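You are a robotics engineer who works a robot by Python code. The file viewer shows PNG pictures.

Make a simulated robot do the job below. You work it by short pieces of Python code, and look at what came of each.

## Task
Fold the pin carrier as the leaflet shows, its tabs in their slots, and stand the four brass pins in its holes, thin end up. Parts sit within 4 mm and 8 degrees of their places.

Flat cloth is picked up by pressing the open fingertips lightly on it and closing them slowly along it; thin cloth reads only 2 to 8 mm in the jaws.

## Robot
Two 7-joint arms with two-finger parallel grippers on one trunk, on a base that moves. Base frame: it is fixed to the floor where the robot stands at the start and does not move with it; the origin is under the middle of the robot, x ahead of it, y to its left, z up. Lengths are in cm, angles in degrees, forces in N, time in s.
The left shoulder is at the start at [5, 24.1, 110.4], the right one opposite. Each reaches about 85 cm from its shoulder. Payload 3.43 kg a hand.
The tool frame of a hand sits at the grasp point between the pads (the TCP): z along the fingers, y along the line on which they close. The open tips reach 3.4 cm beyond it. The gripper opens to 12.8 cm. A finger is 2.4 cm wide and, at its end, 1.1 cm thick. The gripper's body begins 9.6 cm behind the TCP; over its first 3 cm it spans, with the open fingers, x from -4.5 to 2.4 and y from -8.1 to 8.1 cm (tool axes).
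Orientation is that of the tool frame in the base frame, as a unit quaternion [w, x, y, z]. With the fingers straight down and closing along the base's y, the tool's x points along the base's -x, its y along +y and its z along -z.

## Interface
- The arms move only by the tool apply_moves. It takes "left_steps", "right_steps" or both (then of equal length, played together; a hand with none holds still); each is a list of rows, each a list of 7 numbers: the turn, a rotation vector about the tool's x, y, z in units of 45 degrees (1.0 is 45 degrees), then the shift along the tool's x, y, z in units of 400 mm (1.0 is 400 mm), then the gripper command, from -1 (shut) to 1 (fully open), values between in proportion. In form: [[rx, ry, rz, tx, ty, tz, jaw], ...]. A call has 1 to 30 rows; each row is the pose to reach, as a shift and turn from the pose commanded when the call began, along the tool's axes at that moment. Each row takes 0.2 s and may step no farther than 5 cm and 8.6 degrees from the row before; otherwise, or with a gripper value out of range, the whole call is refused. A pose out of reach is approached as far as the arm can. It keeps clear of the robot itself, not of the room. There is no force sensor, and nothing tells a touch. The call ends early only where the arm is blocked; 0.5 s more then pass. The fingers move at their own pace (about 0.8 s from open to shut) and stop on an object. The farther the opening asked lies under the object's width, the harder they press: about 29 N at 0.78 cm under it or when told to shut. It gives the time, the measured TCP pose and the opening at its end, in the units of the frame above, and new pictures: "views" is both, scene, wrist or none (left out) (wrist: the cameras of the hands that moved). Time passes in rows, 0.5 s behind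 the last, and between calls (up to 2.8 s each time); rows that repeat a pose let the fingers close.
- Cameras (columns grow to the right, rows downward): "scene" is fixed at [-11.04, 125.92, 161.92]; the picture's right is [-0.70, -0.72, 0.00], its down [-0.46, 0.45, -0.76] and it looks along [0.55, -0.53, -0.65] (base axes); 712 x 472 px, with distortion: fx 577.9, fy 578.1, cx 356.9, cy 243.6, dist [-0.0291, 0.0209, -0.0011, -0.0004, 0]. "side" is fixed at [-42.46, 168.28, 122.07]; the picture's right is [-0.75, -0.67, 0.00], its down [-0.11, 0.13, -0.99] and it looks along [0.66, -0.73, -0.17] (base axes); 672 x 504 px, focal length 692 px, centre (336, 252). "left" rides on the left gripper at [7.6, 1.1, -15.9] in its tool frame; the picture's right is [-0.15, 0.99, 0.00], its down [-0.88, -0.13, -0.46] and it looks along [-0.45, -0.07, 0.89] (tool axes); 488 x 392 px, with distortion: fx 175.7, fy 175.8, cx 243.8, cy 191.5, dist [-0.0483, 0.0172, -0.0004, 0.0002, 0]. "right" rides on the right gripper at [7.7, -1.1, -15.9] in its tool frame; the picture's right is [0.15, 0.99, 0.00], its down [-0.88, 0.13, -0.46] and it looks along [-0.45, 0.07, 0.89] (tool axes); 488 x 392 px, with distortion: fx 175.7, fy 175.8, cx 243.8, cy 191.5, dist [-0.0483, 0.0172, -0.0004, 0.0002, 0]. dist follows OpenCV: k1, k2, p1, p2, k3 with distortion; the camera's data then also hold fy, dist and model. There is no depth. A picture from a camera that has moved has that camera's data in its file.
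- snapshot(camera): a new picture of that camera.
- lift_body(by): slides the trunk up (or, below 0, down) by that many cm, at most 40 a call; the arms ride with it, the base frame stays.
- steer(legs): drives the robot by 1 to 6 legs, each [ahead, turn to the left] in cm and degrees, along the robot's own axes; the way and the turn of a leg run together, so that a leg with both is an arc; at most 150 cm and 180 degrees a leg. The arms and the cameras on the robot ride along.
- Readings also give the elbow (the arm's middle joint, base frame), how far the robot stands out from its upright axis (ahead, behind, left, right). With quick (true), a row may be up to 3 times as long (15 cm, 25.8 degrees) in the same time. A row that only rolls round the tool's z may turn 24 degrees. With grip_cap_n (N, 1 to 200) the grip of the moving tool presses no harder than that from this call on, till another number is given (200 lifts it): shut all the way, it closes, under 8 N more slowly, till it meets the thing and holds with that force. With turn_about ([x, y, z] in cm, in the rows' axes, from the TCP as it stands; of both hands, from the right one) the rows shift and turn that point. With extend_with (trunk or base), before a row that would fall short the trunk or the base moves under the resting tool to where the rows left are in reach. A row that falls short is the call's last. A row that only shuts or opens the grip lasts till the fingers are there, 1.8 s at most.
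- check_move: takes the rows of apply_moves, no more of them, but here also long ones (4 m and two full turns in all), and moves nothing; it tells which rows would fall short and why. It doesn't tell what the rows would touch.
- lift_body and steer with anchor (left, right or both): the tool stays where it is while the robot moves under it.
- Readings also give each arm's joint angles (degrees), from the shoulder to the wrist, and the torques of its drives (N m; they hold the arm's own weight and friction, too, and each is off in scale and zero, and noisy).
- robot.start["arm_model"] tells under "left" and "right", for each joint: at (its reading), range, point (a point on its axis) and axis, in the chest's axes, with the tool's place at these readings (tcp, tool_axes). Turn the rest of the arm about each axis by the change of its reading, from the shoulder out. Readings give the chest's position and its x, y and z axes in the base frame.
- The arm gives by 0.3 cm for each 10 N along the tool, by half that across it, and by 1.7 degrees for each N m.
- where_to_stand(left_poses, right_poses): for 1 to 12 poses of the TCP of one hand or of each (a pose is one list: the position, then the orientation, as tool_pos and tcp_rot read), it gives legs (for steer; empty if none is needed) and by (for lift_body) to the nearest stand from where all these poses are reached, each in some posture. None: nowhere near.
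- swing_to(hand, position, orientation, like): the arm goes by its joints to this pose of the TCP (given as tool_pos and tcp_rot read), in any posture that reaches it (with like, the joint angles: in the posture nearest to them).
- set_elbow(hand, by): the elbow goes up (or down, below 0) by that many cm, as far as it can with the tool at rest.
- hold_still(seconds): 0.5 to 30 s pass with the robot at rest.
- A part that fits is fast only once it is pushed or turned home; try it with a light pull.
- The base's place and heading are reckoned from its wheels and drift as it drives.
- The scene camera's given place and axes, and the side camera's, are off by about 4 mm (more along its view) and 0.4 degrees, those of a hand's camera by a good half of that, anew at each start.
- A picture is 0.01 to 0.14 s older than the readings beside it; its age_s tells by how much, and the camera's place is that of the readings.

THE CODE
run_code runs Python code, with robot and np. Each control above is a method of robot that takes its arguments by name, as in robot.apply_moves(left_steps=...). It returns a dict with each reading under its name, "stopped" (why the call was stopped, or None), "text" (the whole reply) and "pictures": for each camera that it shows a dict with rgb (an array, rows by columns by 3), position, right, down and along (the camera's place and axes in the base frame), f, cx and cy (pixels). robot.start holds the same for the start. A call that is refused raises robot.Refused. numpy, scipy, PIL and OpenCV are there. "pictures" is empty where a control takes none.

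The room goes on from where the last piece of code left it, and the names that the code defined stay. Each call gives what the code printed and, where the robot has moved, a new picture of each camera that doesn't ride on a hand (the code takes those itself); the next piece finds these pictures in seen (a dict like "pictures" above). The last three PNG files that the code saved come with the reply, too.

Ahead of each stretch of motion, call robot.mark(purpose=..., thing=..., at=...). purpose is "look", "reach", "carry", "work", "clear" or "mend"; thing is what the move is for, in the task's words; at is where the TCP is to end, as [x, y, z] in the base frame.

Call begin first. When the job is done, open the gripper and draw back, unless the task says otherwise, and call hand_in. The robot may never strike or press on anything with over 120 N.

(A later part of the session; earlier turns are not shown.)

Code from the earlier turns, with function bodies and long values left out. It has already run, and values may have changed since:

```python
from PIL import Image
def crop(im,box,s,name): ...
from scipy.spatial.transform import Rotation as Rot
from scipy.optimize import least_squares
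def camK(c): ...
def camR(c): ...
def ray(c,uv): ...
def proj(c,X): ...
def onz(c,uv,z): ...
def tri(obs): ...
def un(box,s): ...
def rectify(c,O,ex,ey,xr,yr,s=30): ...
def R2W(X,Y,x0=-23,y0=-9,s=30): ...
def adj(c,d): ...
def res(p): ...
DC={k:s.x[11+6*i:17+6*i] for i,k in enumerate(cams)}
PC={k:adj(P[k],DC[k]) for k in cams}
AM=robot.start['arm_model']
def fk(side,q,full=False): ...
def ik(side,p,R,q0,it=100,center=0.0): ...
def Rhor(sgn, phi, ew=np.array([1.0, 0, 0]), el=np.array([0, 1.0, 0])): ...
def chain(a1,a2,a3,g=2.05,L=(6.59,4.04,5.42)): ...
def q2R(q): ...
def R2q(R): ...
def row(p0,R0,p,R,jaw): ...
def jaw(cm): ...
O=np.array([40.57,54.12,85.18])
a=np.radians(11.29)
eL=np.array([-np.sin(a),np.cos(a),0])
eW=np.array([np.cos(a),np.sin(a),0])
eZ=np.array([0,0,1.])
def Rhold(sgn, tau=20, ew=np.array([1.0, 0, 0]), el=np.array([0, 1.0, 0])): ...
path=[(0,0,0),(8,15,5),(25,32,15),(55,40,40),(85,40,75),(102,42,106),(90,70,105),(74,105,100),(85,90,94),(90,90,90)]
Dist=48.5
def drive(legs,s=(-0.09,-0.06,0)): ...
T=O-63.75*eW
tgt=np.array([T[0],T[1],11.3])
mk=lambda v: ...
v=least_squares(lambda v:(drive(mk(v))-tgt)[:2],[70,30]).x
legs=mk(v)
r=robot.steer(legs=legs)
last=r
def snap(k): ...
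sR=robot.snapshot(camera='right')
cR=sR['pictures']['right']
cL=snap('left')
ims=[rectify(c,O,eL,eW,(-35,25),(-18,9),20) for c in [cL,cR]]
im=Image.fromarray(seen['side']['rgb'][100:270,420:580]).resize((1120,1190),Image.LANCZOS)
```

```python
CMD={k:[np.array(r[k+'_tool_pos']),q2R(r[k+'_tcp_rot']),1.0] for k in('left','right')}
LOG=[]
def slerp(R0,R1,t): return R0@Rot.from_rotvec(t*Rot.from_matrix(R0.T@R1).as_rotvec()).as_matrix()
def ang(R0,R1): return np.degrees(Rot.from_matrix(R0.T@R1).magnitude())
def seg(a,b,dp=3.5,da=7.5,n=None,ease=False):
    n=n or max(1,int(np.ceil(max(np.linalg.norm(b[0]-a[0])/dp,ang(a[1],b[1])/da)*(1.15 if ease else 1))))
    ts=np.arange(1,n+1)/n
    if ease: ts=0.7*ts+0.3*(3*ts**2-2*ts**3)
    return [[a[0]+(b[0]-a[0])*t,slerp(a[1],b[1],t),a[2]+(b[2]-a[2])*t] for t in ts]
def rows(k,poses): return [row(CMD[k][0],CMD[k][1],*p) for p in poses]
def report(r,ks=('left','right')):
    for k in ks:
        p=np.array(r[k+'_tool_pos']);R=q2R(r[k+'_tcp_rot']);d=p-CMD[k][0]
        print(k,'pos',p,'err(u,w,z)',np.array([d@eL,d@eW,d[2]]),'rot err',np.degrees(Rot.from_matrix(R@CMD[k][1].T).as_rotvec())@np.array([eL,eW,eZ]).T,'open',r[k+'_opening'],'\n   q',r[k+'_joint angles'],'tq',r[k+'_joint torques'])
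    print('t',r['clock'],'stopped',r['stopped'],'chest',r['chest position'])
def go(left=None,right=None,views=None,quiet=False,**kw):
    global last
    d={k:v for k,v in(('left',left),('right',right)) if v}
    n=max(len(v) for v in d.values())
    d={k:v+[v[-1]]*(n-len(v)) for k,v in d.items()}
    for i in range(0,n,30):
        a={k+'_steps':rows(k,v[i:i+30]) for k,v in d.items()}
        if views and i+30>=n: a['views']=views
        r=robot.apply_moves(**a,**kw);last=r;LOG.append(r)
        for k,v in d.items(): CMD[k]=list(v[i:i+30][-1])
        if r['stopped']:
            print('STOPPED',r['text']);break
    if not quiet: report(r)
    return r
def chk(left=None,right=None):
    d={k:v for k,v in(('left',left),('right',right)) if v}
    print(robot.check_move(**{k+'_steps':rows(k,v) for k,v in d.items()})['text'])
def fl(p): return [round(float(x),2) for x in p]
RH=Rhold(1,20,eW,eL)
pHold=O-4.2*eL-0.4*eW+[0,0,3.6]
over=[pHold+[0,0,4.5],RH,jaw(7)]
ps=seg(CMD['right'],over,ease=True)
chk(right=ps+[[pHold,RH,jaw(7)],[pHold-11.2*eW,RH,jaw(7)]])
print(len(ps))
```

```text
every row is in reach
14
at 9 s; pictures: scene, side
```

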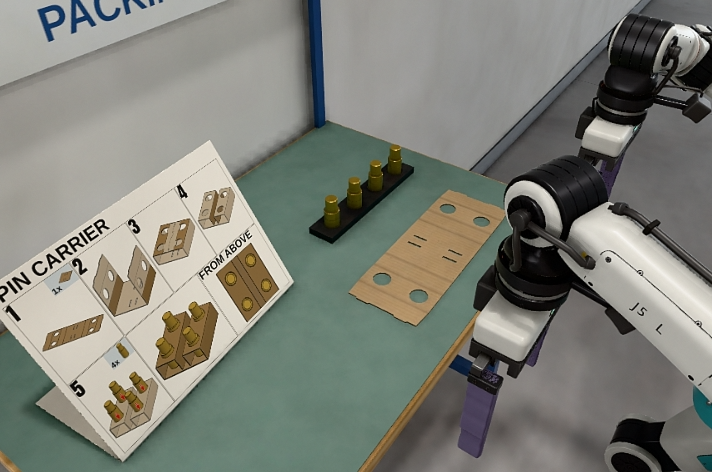

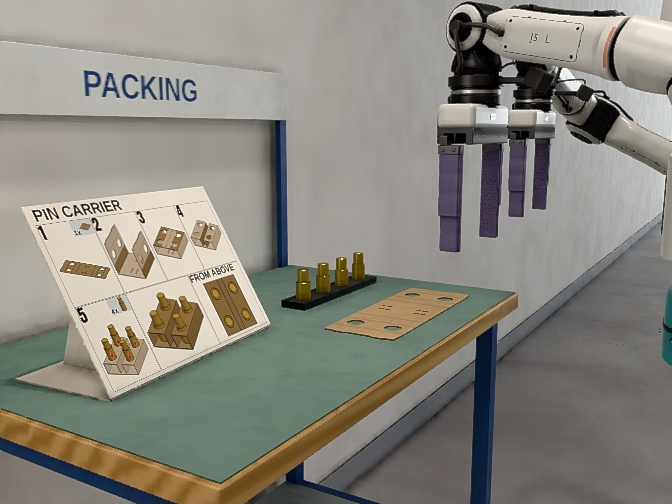

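```python
robot.mark(purpose='reach',thing='pin carrier blank',at=fl(pHold))
r=go(right=ps,views='wrist')
c1=r['pictures']['right']
crop(c1['rgb'],(0,0,488,392),3,'a.png')
Image.fromarray(rectify(c1,O,eL,eW,(-22,22),(-17,9),30)).save('b.png')
```

```text
left pos [  3.72  89.4  111.03] err(u,w,z) [ 0.05 -0.03 -0.01] rot err [ 0.   -0.    0.11] open 12.82 
   q [4.6, 121.8, 16.2, 101.5, 126.1, -101.7, 18.7] tq [4.95, 9.51, 5.24, -2.94, -0.07, -0.19, 0.08]
right pos [40.79 50.04 93.26] err(u,w,z) [ 0.16 -0.18 -0.02] rot err [ 0.31 -0.16  0.14] open 7.0 
   q [95.7, 0.7, -93.3, 27.3, -66.5, 85.2, -64.8] tq [18.72, 0.28, 2.58, -0.15, 0.32, -0.38, -0.02]
t 12.4 stopped None chest [-21.83, 41.73, 110.54]
at 12 s; pictures: scene, side, a.png, b.png
```

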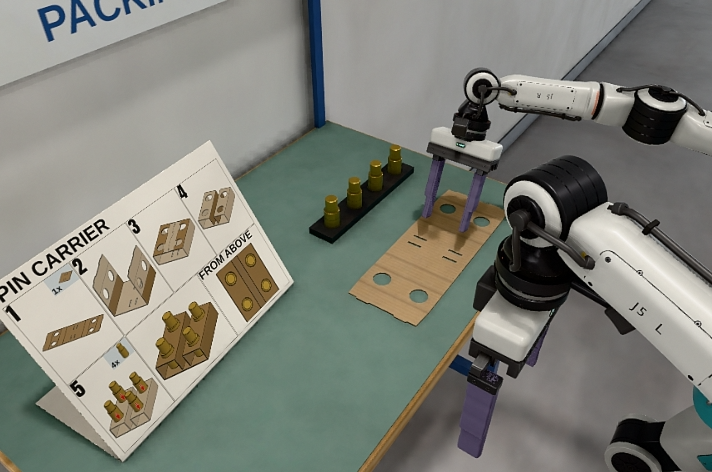

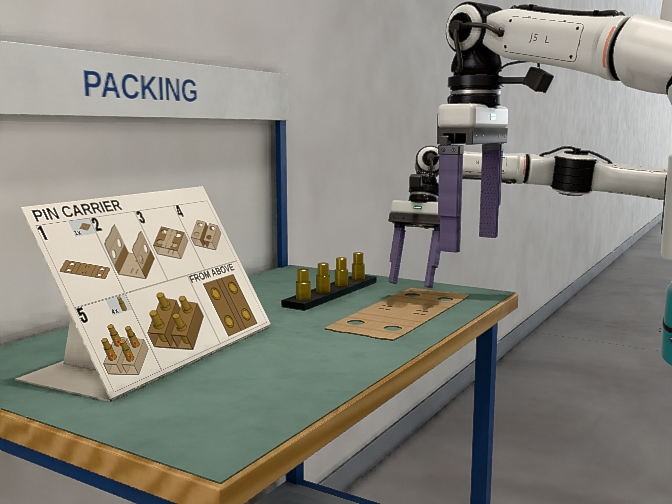

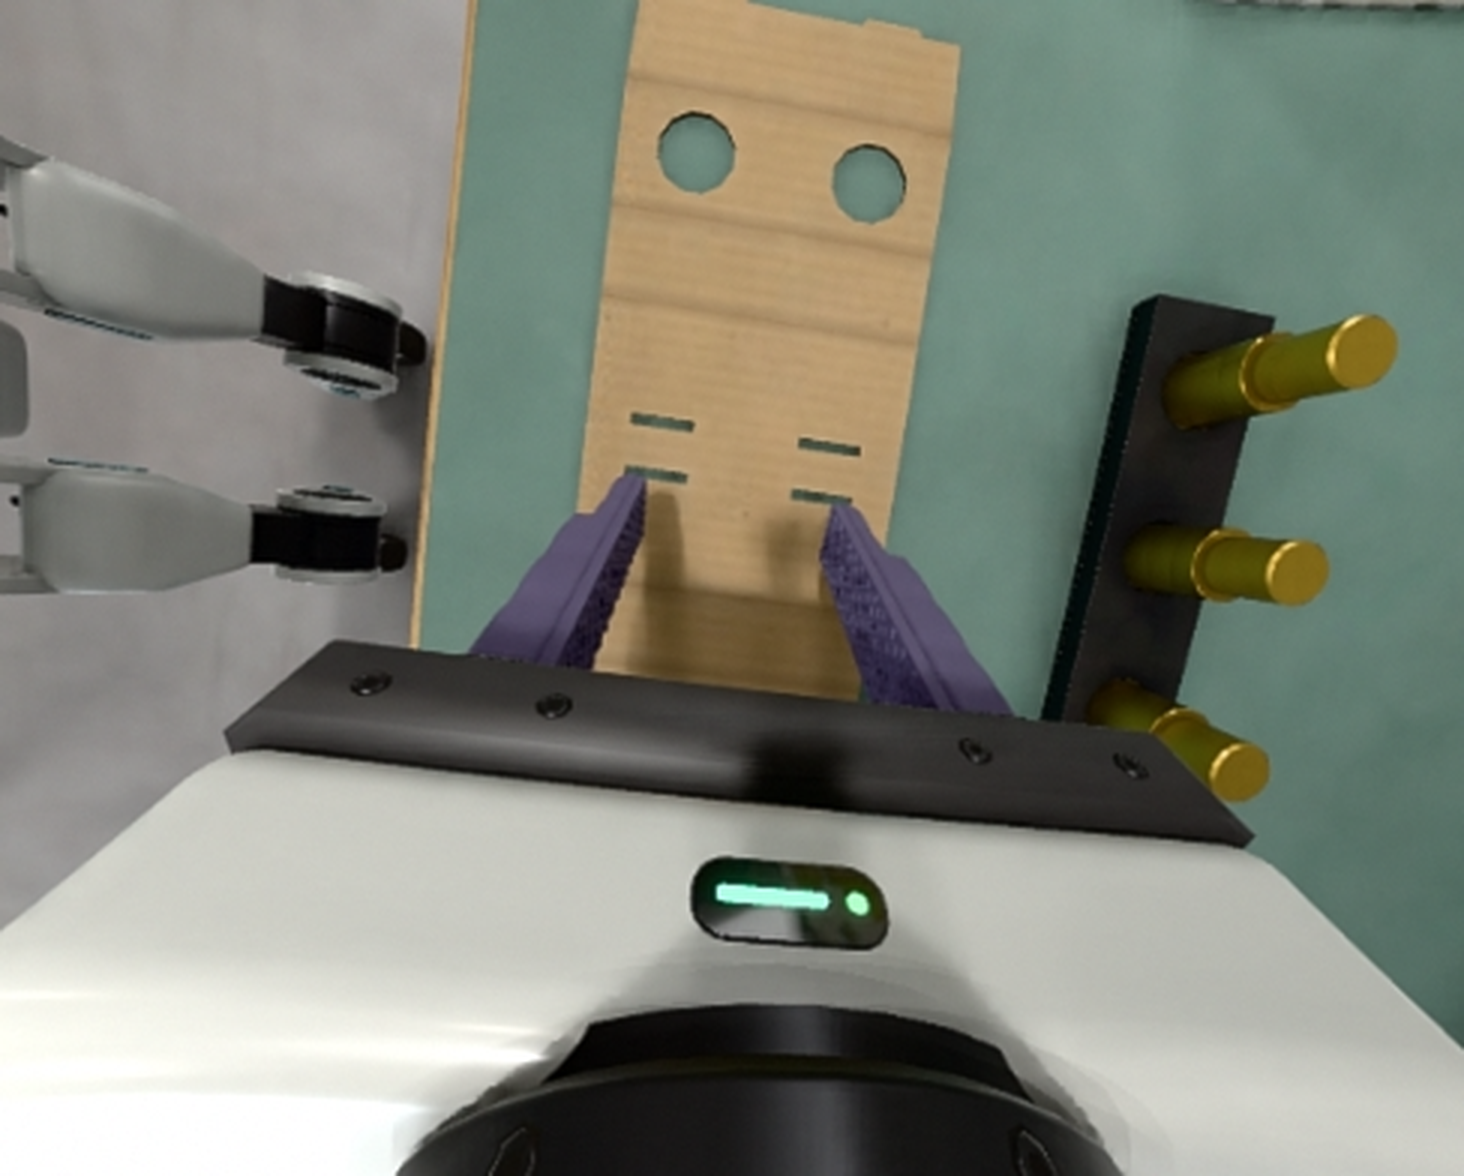

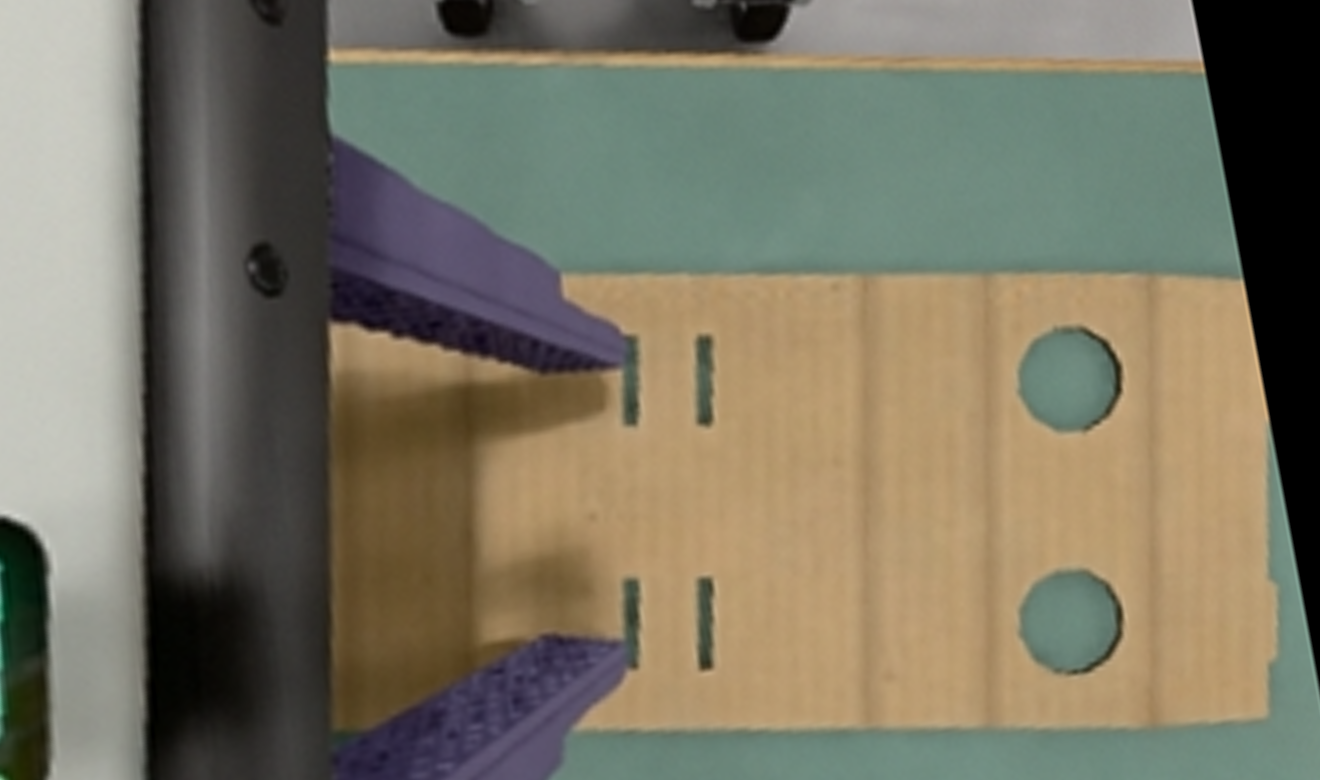

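```python
O1=O+0.28*eL-0.27*eW
pHold=O1-4.35*eL+0.3*eW+[0,0,3.6]
tg=[[pHold+[0,0,dz],RH,jaw(7)] for dz in (3.0,1.6,0.7,0.2,-0.1,-0.3)]
r=go(right=tg,views='wrist')
c2=r['pictures']['right']
Image.fromarray(rectify(c2,O,eL,eW,(-22,22),(-17,9),30)).save('b.png')
```

```text
left pos [  3.63  89.16 111.05] err(u,w,z) [-0.17 -0.17  0.01] rot err [-0.11 -0.01  0.11] open 12.82 
   q [4.6, 121.7, 16.2, 101.5, 126.0, -101.7, 18.7] tq [5.65, 9.15, 5.09, -2.36, -0.03, -0.15, 0.04]
right pos [41.13 50.32 88.91] err(u,w,z) [ 0.23 -0.22  0.43] rot err [0.03 0.07 0.18] open 6.97 
   q [91.4, -1.0, -93.9, 24.1, -67.6, 81.8, -67.6] tq [13.41, -0.47, 1.59, -0.29, -0.03, -0.24, -0.11]
t 13.8 stopped None chest [-21.87, 41.72, 110.55]
at 14 s; pictures: scene, side, b.png
```

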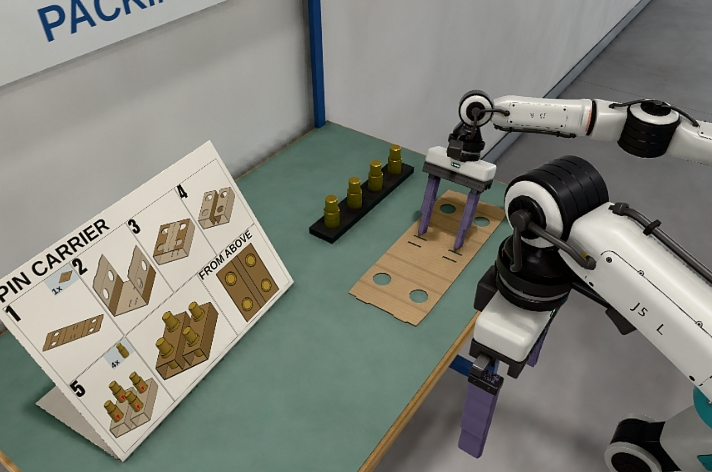

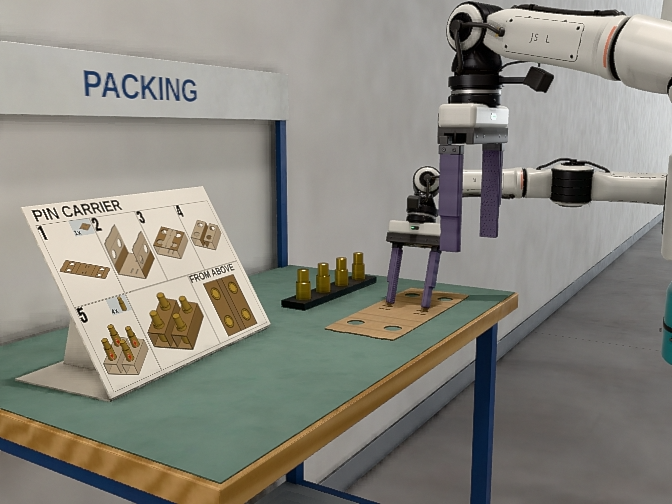

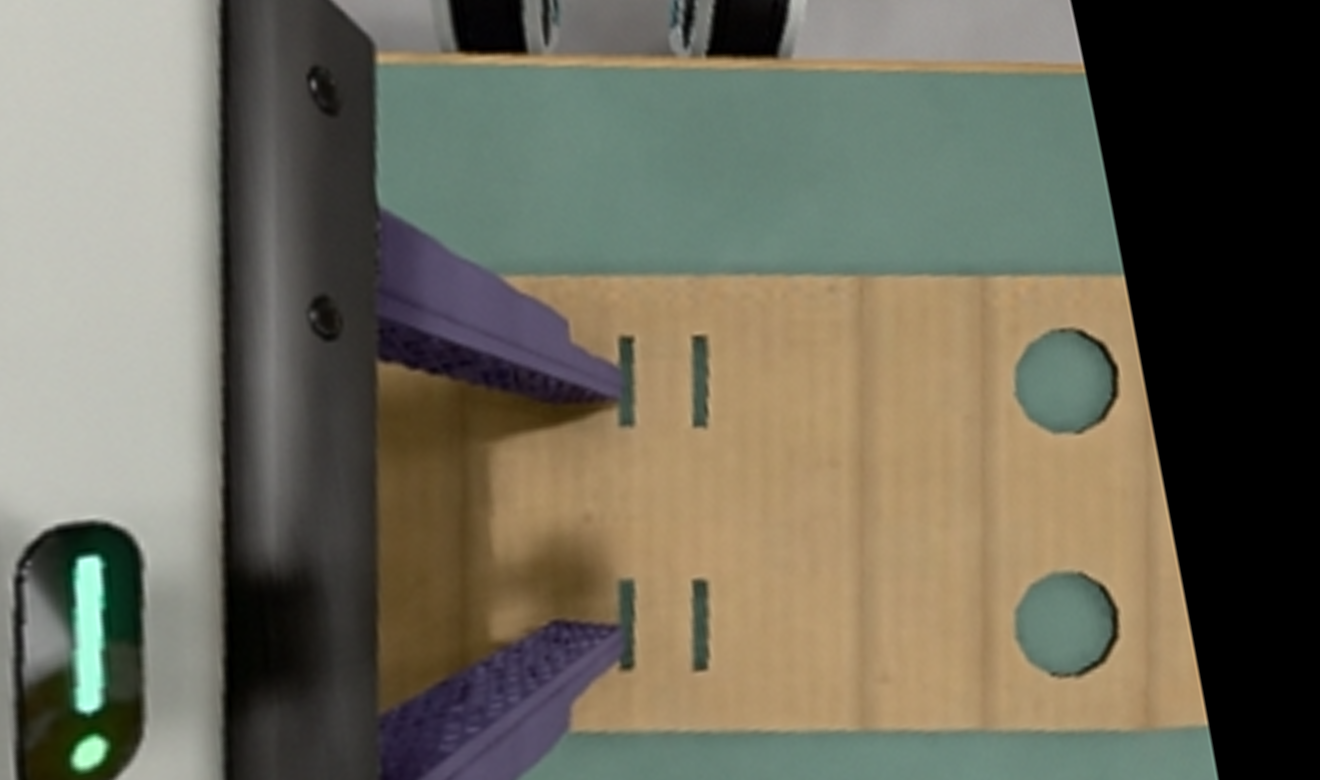

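```python
Rz=lambda d:Rot.from_euler('z',d,degrees=True).as_matrix()
end=[CMD['right'][0]-11.15*eW,Rz(-0.5)@RH,jaw(7)]
robot.mark(purpose='work',thing='pin carrier blank',at=fl(end[0]))
r=go(right=seg(CMD['right'],end,n=10,ease=True),views='wrist')
c3=r['pictures']['right']
O[2]=85.3
Image.fromarray(rectify(c3,O,eL,eW,(-22,22),(-22,4),30)).save('b.png')
```

```text
left pos [  3.66  89.17 111.04] err(u,w,z) [-0.17 -0.14  0.  ] rot err [ 0.   -0.    0.11] open 12.82 
   q [4.6, 121.6, 16.2, 101.7, 125.9, -101.6, 18.8] tq [5.43, 9.78, 4.65, -2.7, -0.06, -0.24, 0.05]
right pos [30.55 48.17 88.75] err(u,w,z) [0.2  0.13 0.27] rot err [-0.85  0.11  0.02] open 7.06 
   q [96.5, 23.3, -99.2, 79.8, -71.3, 67.9, -38.0] tq [11.48, -0.76, 3.74, 0.99, 0.99, 0.71, 0.03]
t 16.2 stopped None chest [-21.93, 41.64, 110.68]
at 16 s; pictures: scene, side, b.png
```

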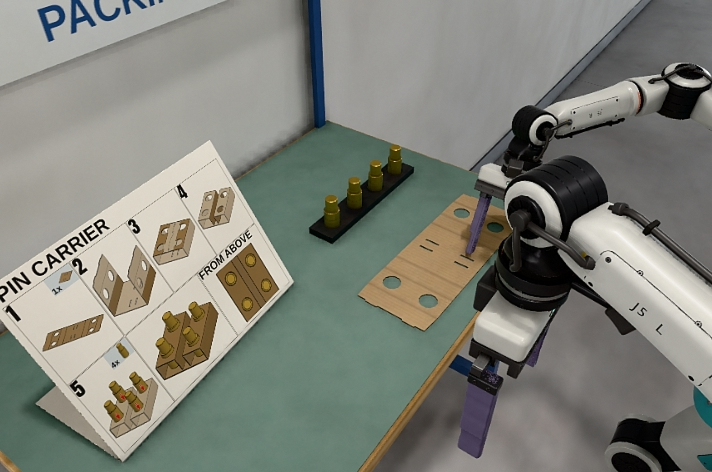

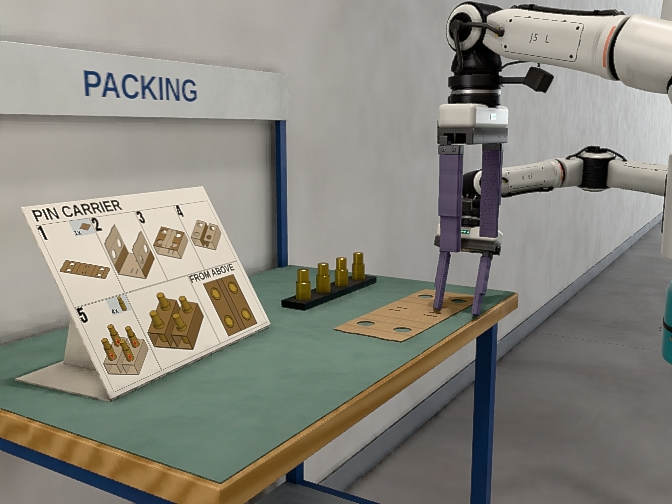

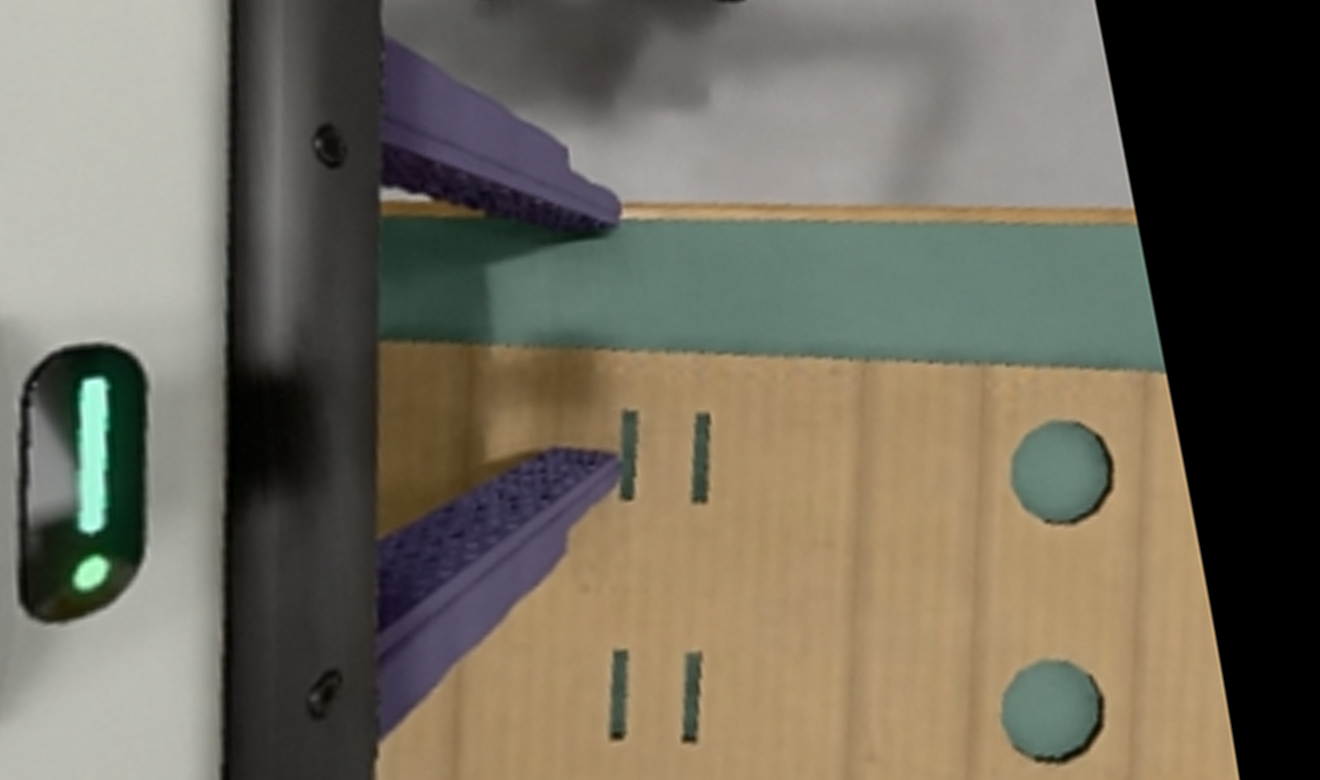

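```python
from scipy import ndimage as ndi
def cardness(im):
    f=im.astype(float)+1
    return (f[...,0]-f[...,1])/(f.sum(-1))   # card >0.04, mat <-0.04
def frame(B):
    a=np.radians(B[2]);return np.array([B[0],B[1],85.3]),np.array([-np.sin(a),np.cos(a),0]),np.array([np.cos(a),np.sin(a),0])
def fitblank(c,B,feats,z=85.3,show=None):
    o,l,w=frame(B);o[2]=z;s=40;src=[];dst=[]
    for (u,v,hu,hv) in feats:
        im=rectify(c,o,l,w,(u-hu,u+hu),(v-hv,v+hv),s).astype(float)
        g=im[...,0];hi=np.percentile(g,85);lo=np.percentile(g,4)
        m=g<(hi+lo)/2;lab,n=ndi.label(m)
        k=np.argmax(ndi.sum(m,lab,range(1,n+1)))+1;y,x=ndi.center_of_mass(lab==k)
        src.append([u,v]);dst.append([u-hu+x/s,v-hv+y/s])
    src=np.array(src);dst=np.array(dst);a=src@[1,1j];b=dst@[1,1j]
    k=np.vdot(a-a.mean(),b-b.mean())/np.vdot(a-a.mean(),a-a.mean());t=b.mean()-k*a.mean()
    print('scale %.4f'%abs(k),'res',np.abs(b-k*a-t),'shift',np.round([t.real,t.imag],2))
    p=o+t.real*l+t.imag*w
    return np.array([p[0],p[1],B[2]-np.degrees(np.angle(k))])
slot=lambda u,v:(u*1.22,v*4.0,0.8,2.1);hole=lambda u,v:(u*13.33,v*4.0,2.2,2.2)
B0=np.r_[O1[:2],11.1]
print(fitblank(c1,B0,[slot(1,1),slot(1,-1),hole(1,1),hole(1,-1)]))
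print(fitblank(c2,B0,[slot(1,1),slot(1,-1),hole(1,1),hole(1,-1)]))
B=fitblank(c3,np.r_[(O-2.83*eW)[:2],8.9],[slot(1,1),slot(1,-1),slot(-1,1),hole(1,1),hole(1,-1)]);print(B)
o,l,w=frame(B)
RV=Rhold(1,0,w,l)
pH=o-13.33*l+[0,0,3.4]
robot.mark(purpose='mend',thing='pin carrier blank',at=fl(pH-[0,0,.3]))
up=[CMD['right'][0]+[0,0,1.6]+0.5*w,CMD['right'][1],jaw(7)]
r=go(right=[up]+seg(up,[pH+[0,0,1.3],RV,jaw(6.9)],dp=3,da=6,ease=True),views='wrist')
c4=r['pictures']['right']
crop(c4['rgb'],(100,0,388,250),4,'a.png')
Image.fromarray(rectify(c4,o,l,w,(-22,10),(-14,9),30)).save('b.png')
```

```text
scale 1.0050 res [0.02 0.02 0.01 0.02] shift [-0.05 -0.02]
[40.24 54.29 11.47]
scale 1.0063 res [0.03 0.03 0.01 0.01] shift [-0.21  0.02]
[40.31 54.14 11.33]
scale 0.9973 res [0.02 0.01 0.02 0.01 0.01] shift [-0.02  0.06]
[37.86 53.56  9.08]
left pos [  3.75  89.32 110.99] err(u,w,z) [-0.04 -0.02 -0.05] rot err [ 0.   -0.    0.11] open 12.82 
   q [4.6, 121.6, 16.2, 101.7, 125.9, -101.6, 18.8] tq [5.2, 9.28, 5.09, -2.79, -0.1, -0.2, 0.1]
right pos [39.87 40.66 90.07] err(u,w,z) [ 0.28 -0.04  0.07] rot err [ 0.25 -0.05  0.17] open 7.02 
   q [99.2, 11.0, -104.5, 49.0, -74.7, 86.6, -52.8] tq [17.77, 0.41, 3.66, -1.32, -0.03, -0.13, 0.03]
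t 18.0 stopped None chest [-21.91, 41.64, 110.67]
at 18 s; pictures: scene, side, a.png, b.png
```

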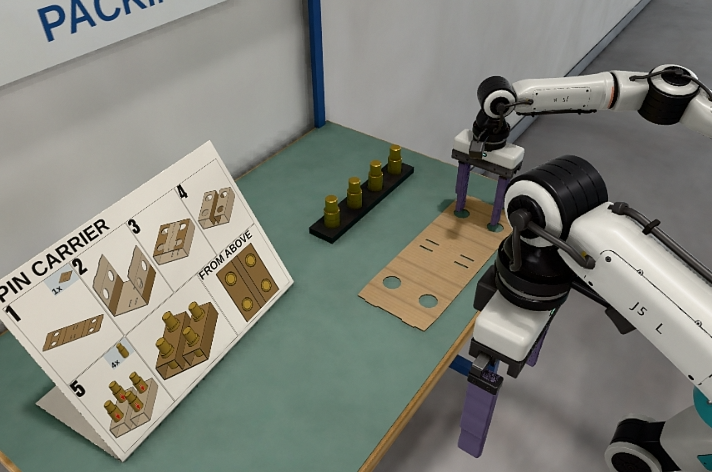

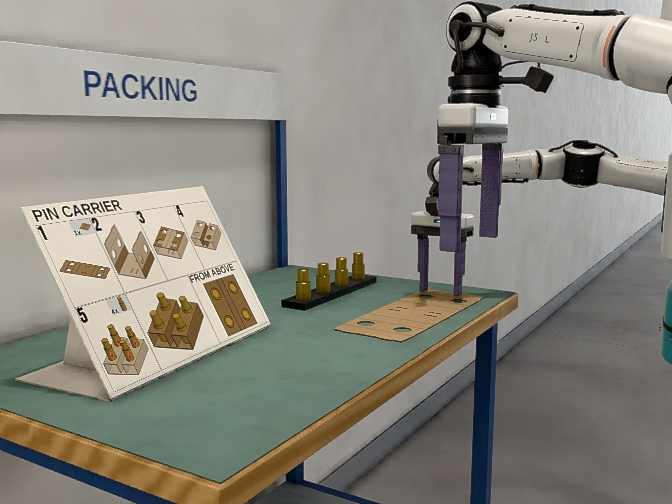

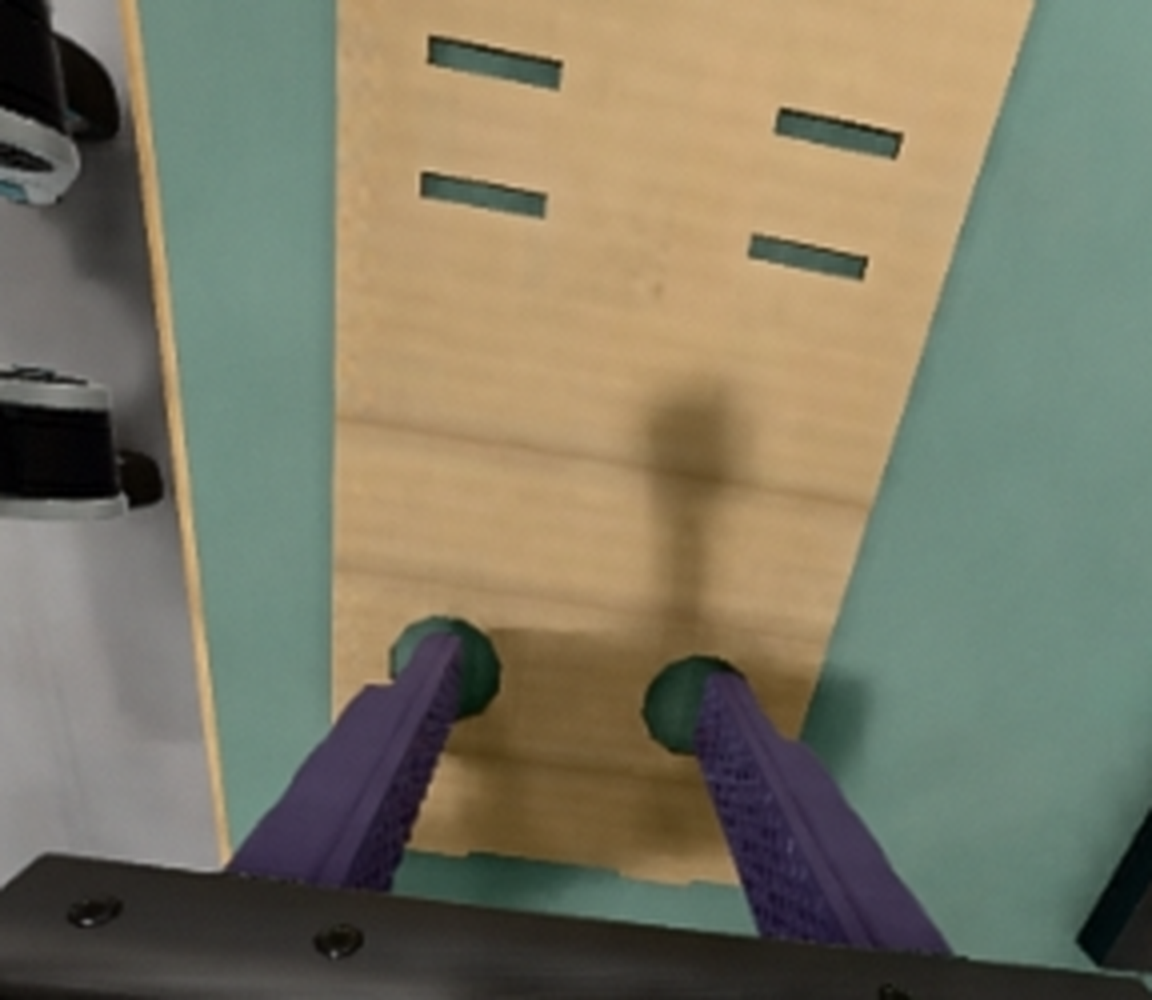

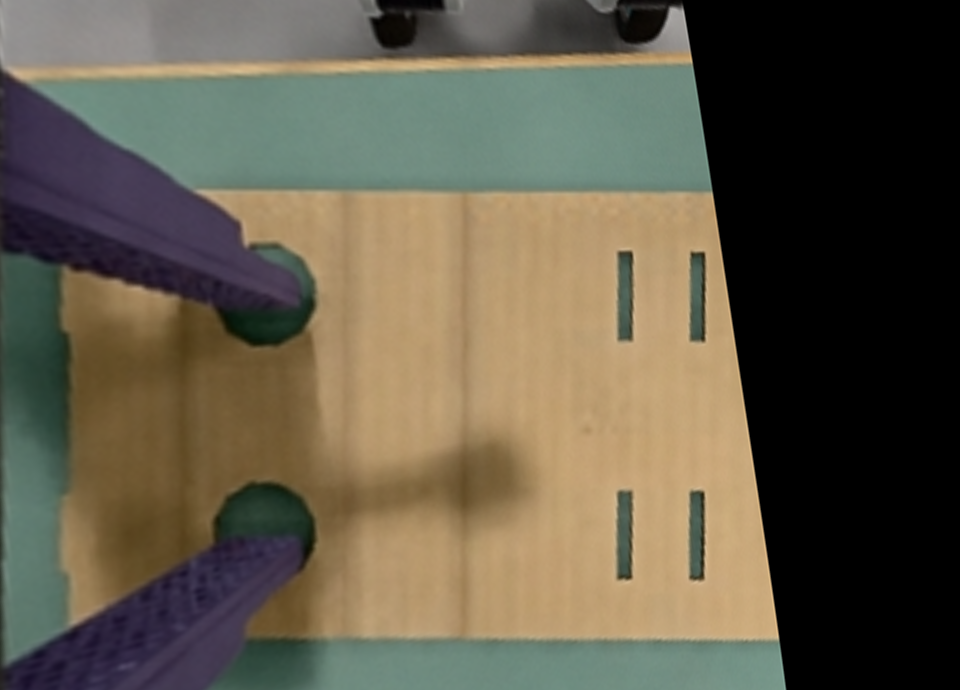

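```python
pIn=pH-0.28*l-0.18*w;pIn[2]=88.35
r=go(right=[[pIn+[0,0,0.9],RV,jaw(6.9)],[pIn+[0,0,0.3],RV,jaw(6.9)],[pIn,RV,jaw(6.9)]])
r=go(right=[[pIn,RV,jaw(4.6)]],grip_cap_n=10,views='wrist')
c5=r['pictures']['right']
crop(c5['rgb'],(100,0,388,250),4,'a.png')
Image.fromarray(rectify(c5,o,l,w,(-22,10),(-14,9),30)).save('b.png')
```

```text
left pos [  3.74  89.32 110.99] err(u,w,z) [-0.04 -0.03 -0.05] rot err [ 0.   -0.    0.11] open 12.82 
   q [4.6, 121.6, 16.2, 101.7, 125.9, -101.6, 18.8] tq [5.78, 9.47, 5.13, -2.38, -0.01, -0.16, 0.07]
right pos [39.88 40.25 88.43] err(u,w,z) [0.14 0.09 0.08] rot err [ 0.09 -0.07  0.09] open 7.01 
   q [97.8, 11.9, -105.0, 50.4, -75.5, 84.9, -52.2] tq [17.51, -0.45, 4.47, -1.1, 0.0, -0.18, -0.04]
t 18.9 stopped None chest [-21.91, 41.64, 110.68]
left pos [  3.74  89.32 110.98] err(u,w,z) [-0.04 -0.03 -0.06] rot err [ 0.   -0.    0.11] open 12.82 
   q [4.6, 121.6, 16.2, 101.7, 125.9, -101.6, 18.8] tq [5.56, 9.4, 5.06, -2.68, -0.08, -0.18, 0.06]
right pos [39.81 40.39 88.42] err(u,w,z) [0.3  0.04 0.07] rot err [ 0.11 -0.23  0.09] open 5.34 
   q [97.9, 11.9, -105.0, 50.7, -75.5, 84.8, -51.9] tq [17.43, -0.43, 4.11, -0.82, 0.04, -0.07, -0.1]
t 20.6 stopped None chest [-21.91, 41.64, 110.67]
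at 21 s; pictures: scene, side, a.png, b.png
```

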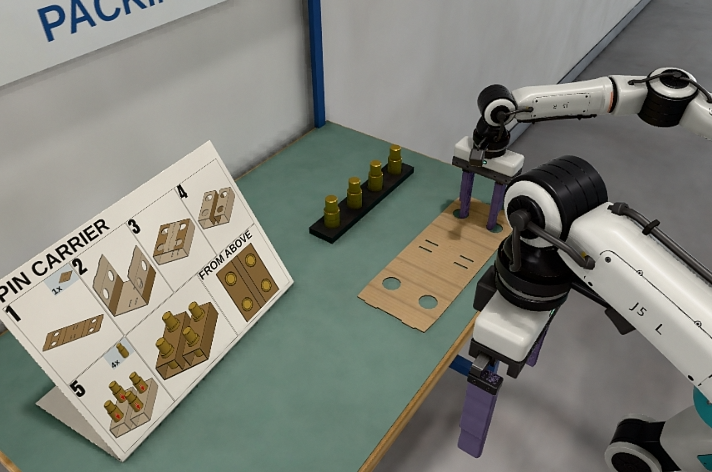

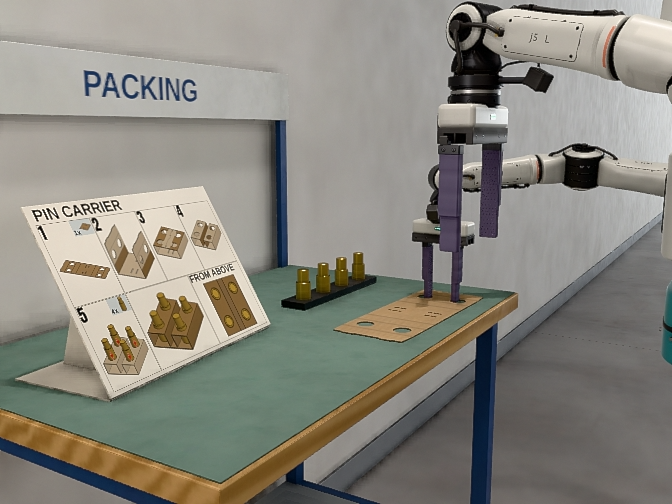

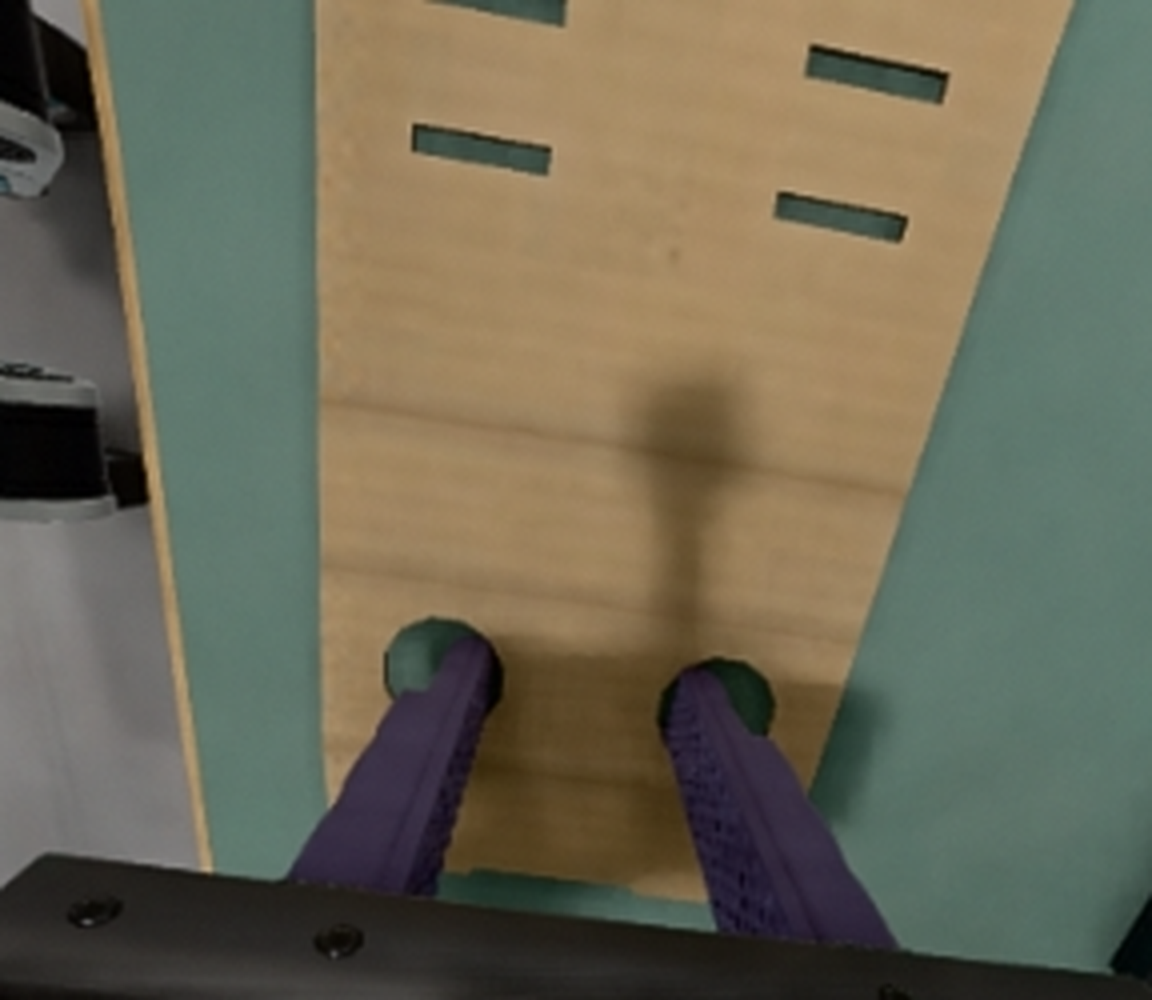

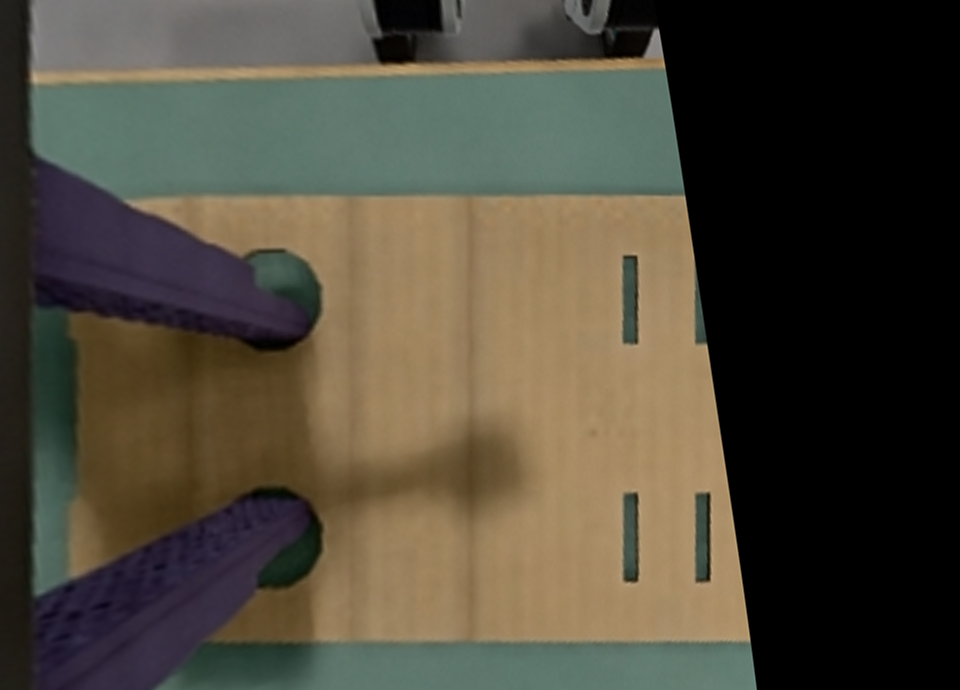

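```python
_,lT,wT=frame([0,0,10.45])
end=[CMD['right'][0]-8.0*wT,Rz(1.35)@RV,jaw(4.6)]
robot.mark(purpose='carry',thing='pin carrier blank',at=fl(end[0]))
r=go(right=seg(CMD['right'],end,n=7,ease=True),views='wrist')
c6=r['pictures']['right']
B=np.r_[(end[0]+13.6*lT)[:2],10.45]
B=fitblank(c6,B,[slot(-1,1),slot(-1,-1),slot(1,1)]);print(B)
o,l,w=frame(B)
Image.fromarray(rectify(c6,o,l,w,(-22,10),(-10,9),30)).save('b.png')
```

```text
left pos [  3.75  89.32 110.98] err(u,w,z) [-0.04 -0.02 -0.06] rot err [ 0.   -0.    0.11] open 12.82 
   q [4.6, 121.7, 16.3, 101.4, 126.1, -101.8, 18.7] tq [5.53, 9.75, 4.78, -2.72, -0.03, -0.19, 0.07]
right pos [31.95 38.87 88.42] err(u,w,z) [0.23 0.04 0.07] rot err [-0.09  0.07  0.12] open 5.33 
   q [103.4, 24.2, -107.5, 81.1, -75.9, 80.4, -36.5] tq [14.95, -0.25, 5.34, -1.13, 0.19, 0.0, -0.13]
t 22.5 stopped None chest [-21.89, 41.6, 110.37]
scale 0.9454 res [0.06 0.02 0.06] shift [0.23 0.34]
[29.78 52.3  10.72]
at 22 s; pictures: scene, side, b.png
```

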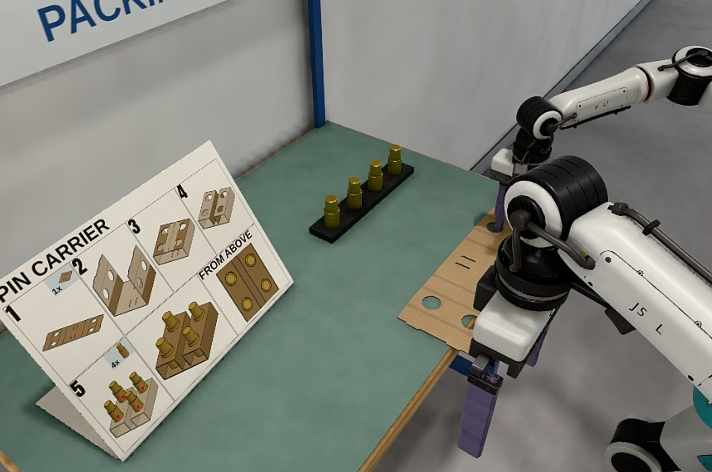

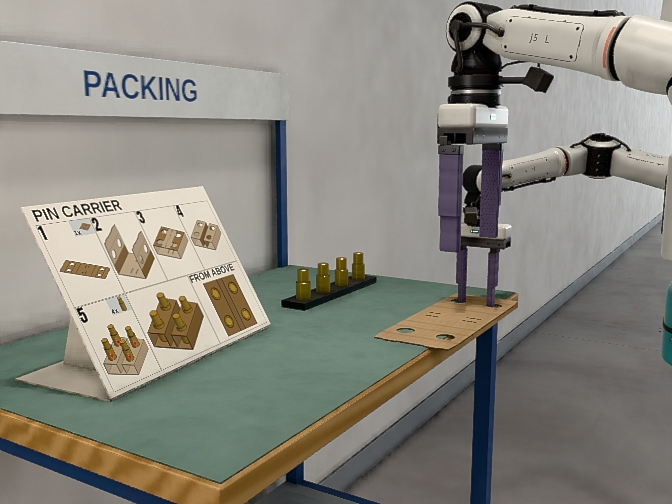

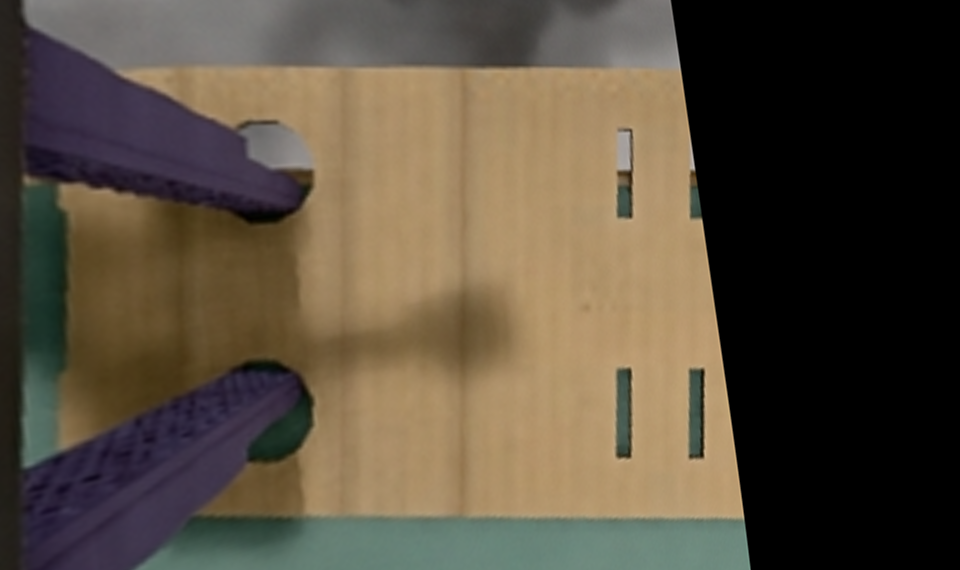

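```python
B=np.r_[(o-0.27*w)[:2],10.5];o,l,w=frame(B);eL,eW=l,w
RH=Rhold(1,20,w,l)
pHold=o-4.5*l+0.5*w;pHold[2]=88.84
robot.mark(purpose='clear',thing='pin carrier blank',at=fl(CMD['right'][0]+[0,0,1.5]))
go(right=[[CMD['right'][0],CMD['right'][1],jaw(6.9)]],grip_cap_n=200,quiet=True)
robot.mark(purpose='reach',thing='floor of the pin carrier',at=fl(pHold))
up=[CMD['right'][0]+[0,0,1.3],CMD['right'][1],jaw(6.9)]
ov=[pHold+[0,0,1.3],RH,jaw(6.9)]
mid=seg(up,ov,n=5,ease=True)
for i,m in enumerate(mid): m[0]=m[0]+[0,0,0.9*np.sin(np.pi*(i+1)/5)]
r=go(right=[up]+mid+[[pHold+[0,0,dz],RH,jaw(6.9)] for dz in(0.4,-0.1,-0.45)],views='wrist')
c7=r['pictures']['right']
Image.fromarray(rectify(c7,o,l,w,(-12,22),(-10,9),40)).save('b.png')
```

```text
left pos [  3.66  89.4  111.02] err(u,w,z) [ 0.06 -0.09 -0.02] rot err [-0.11 -0.01  0.11] open 12.82 
   q [4.6, 121.7, 16.3, 101.5, 126.0, -101.7, 18.7] tq [5.85, 8.99, 4.41, -2.39, -0.05, -0.14, 0.08]
right pos [30.76 48.19 88.91] err(u,w,z) [ 0.28 -0.02  0.52] rot err [-0.07  0.28  0.04] open 6.89 
   q [96.8, 22.8, -99.6, 78.6, -70.0, 68.2, -38.5] tq [11.05, 0.33, 2.94, -0.36, -0.42, -0.08, -0.08]
t 25.0 stopped None chest [-21.97, 41.62, 110.55]
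at 25 s; pictures: scene, side, b.png
```

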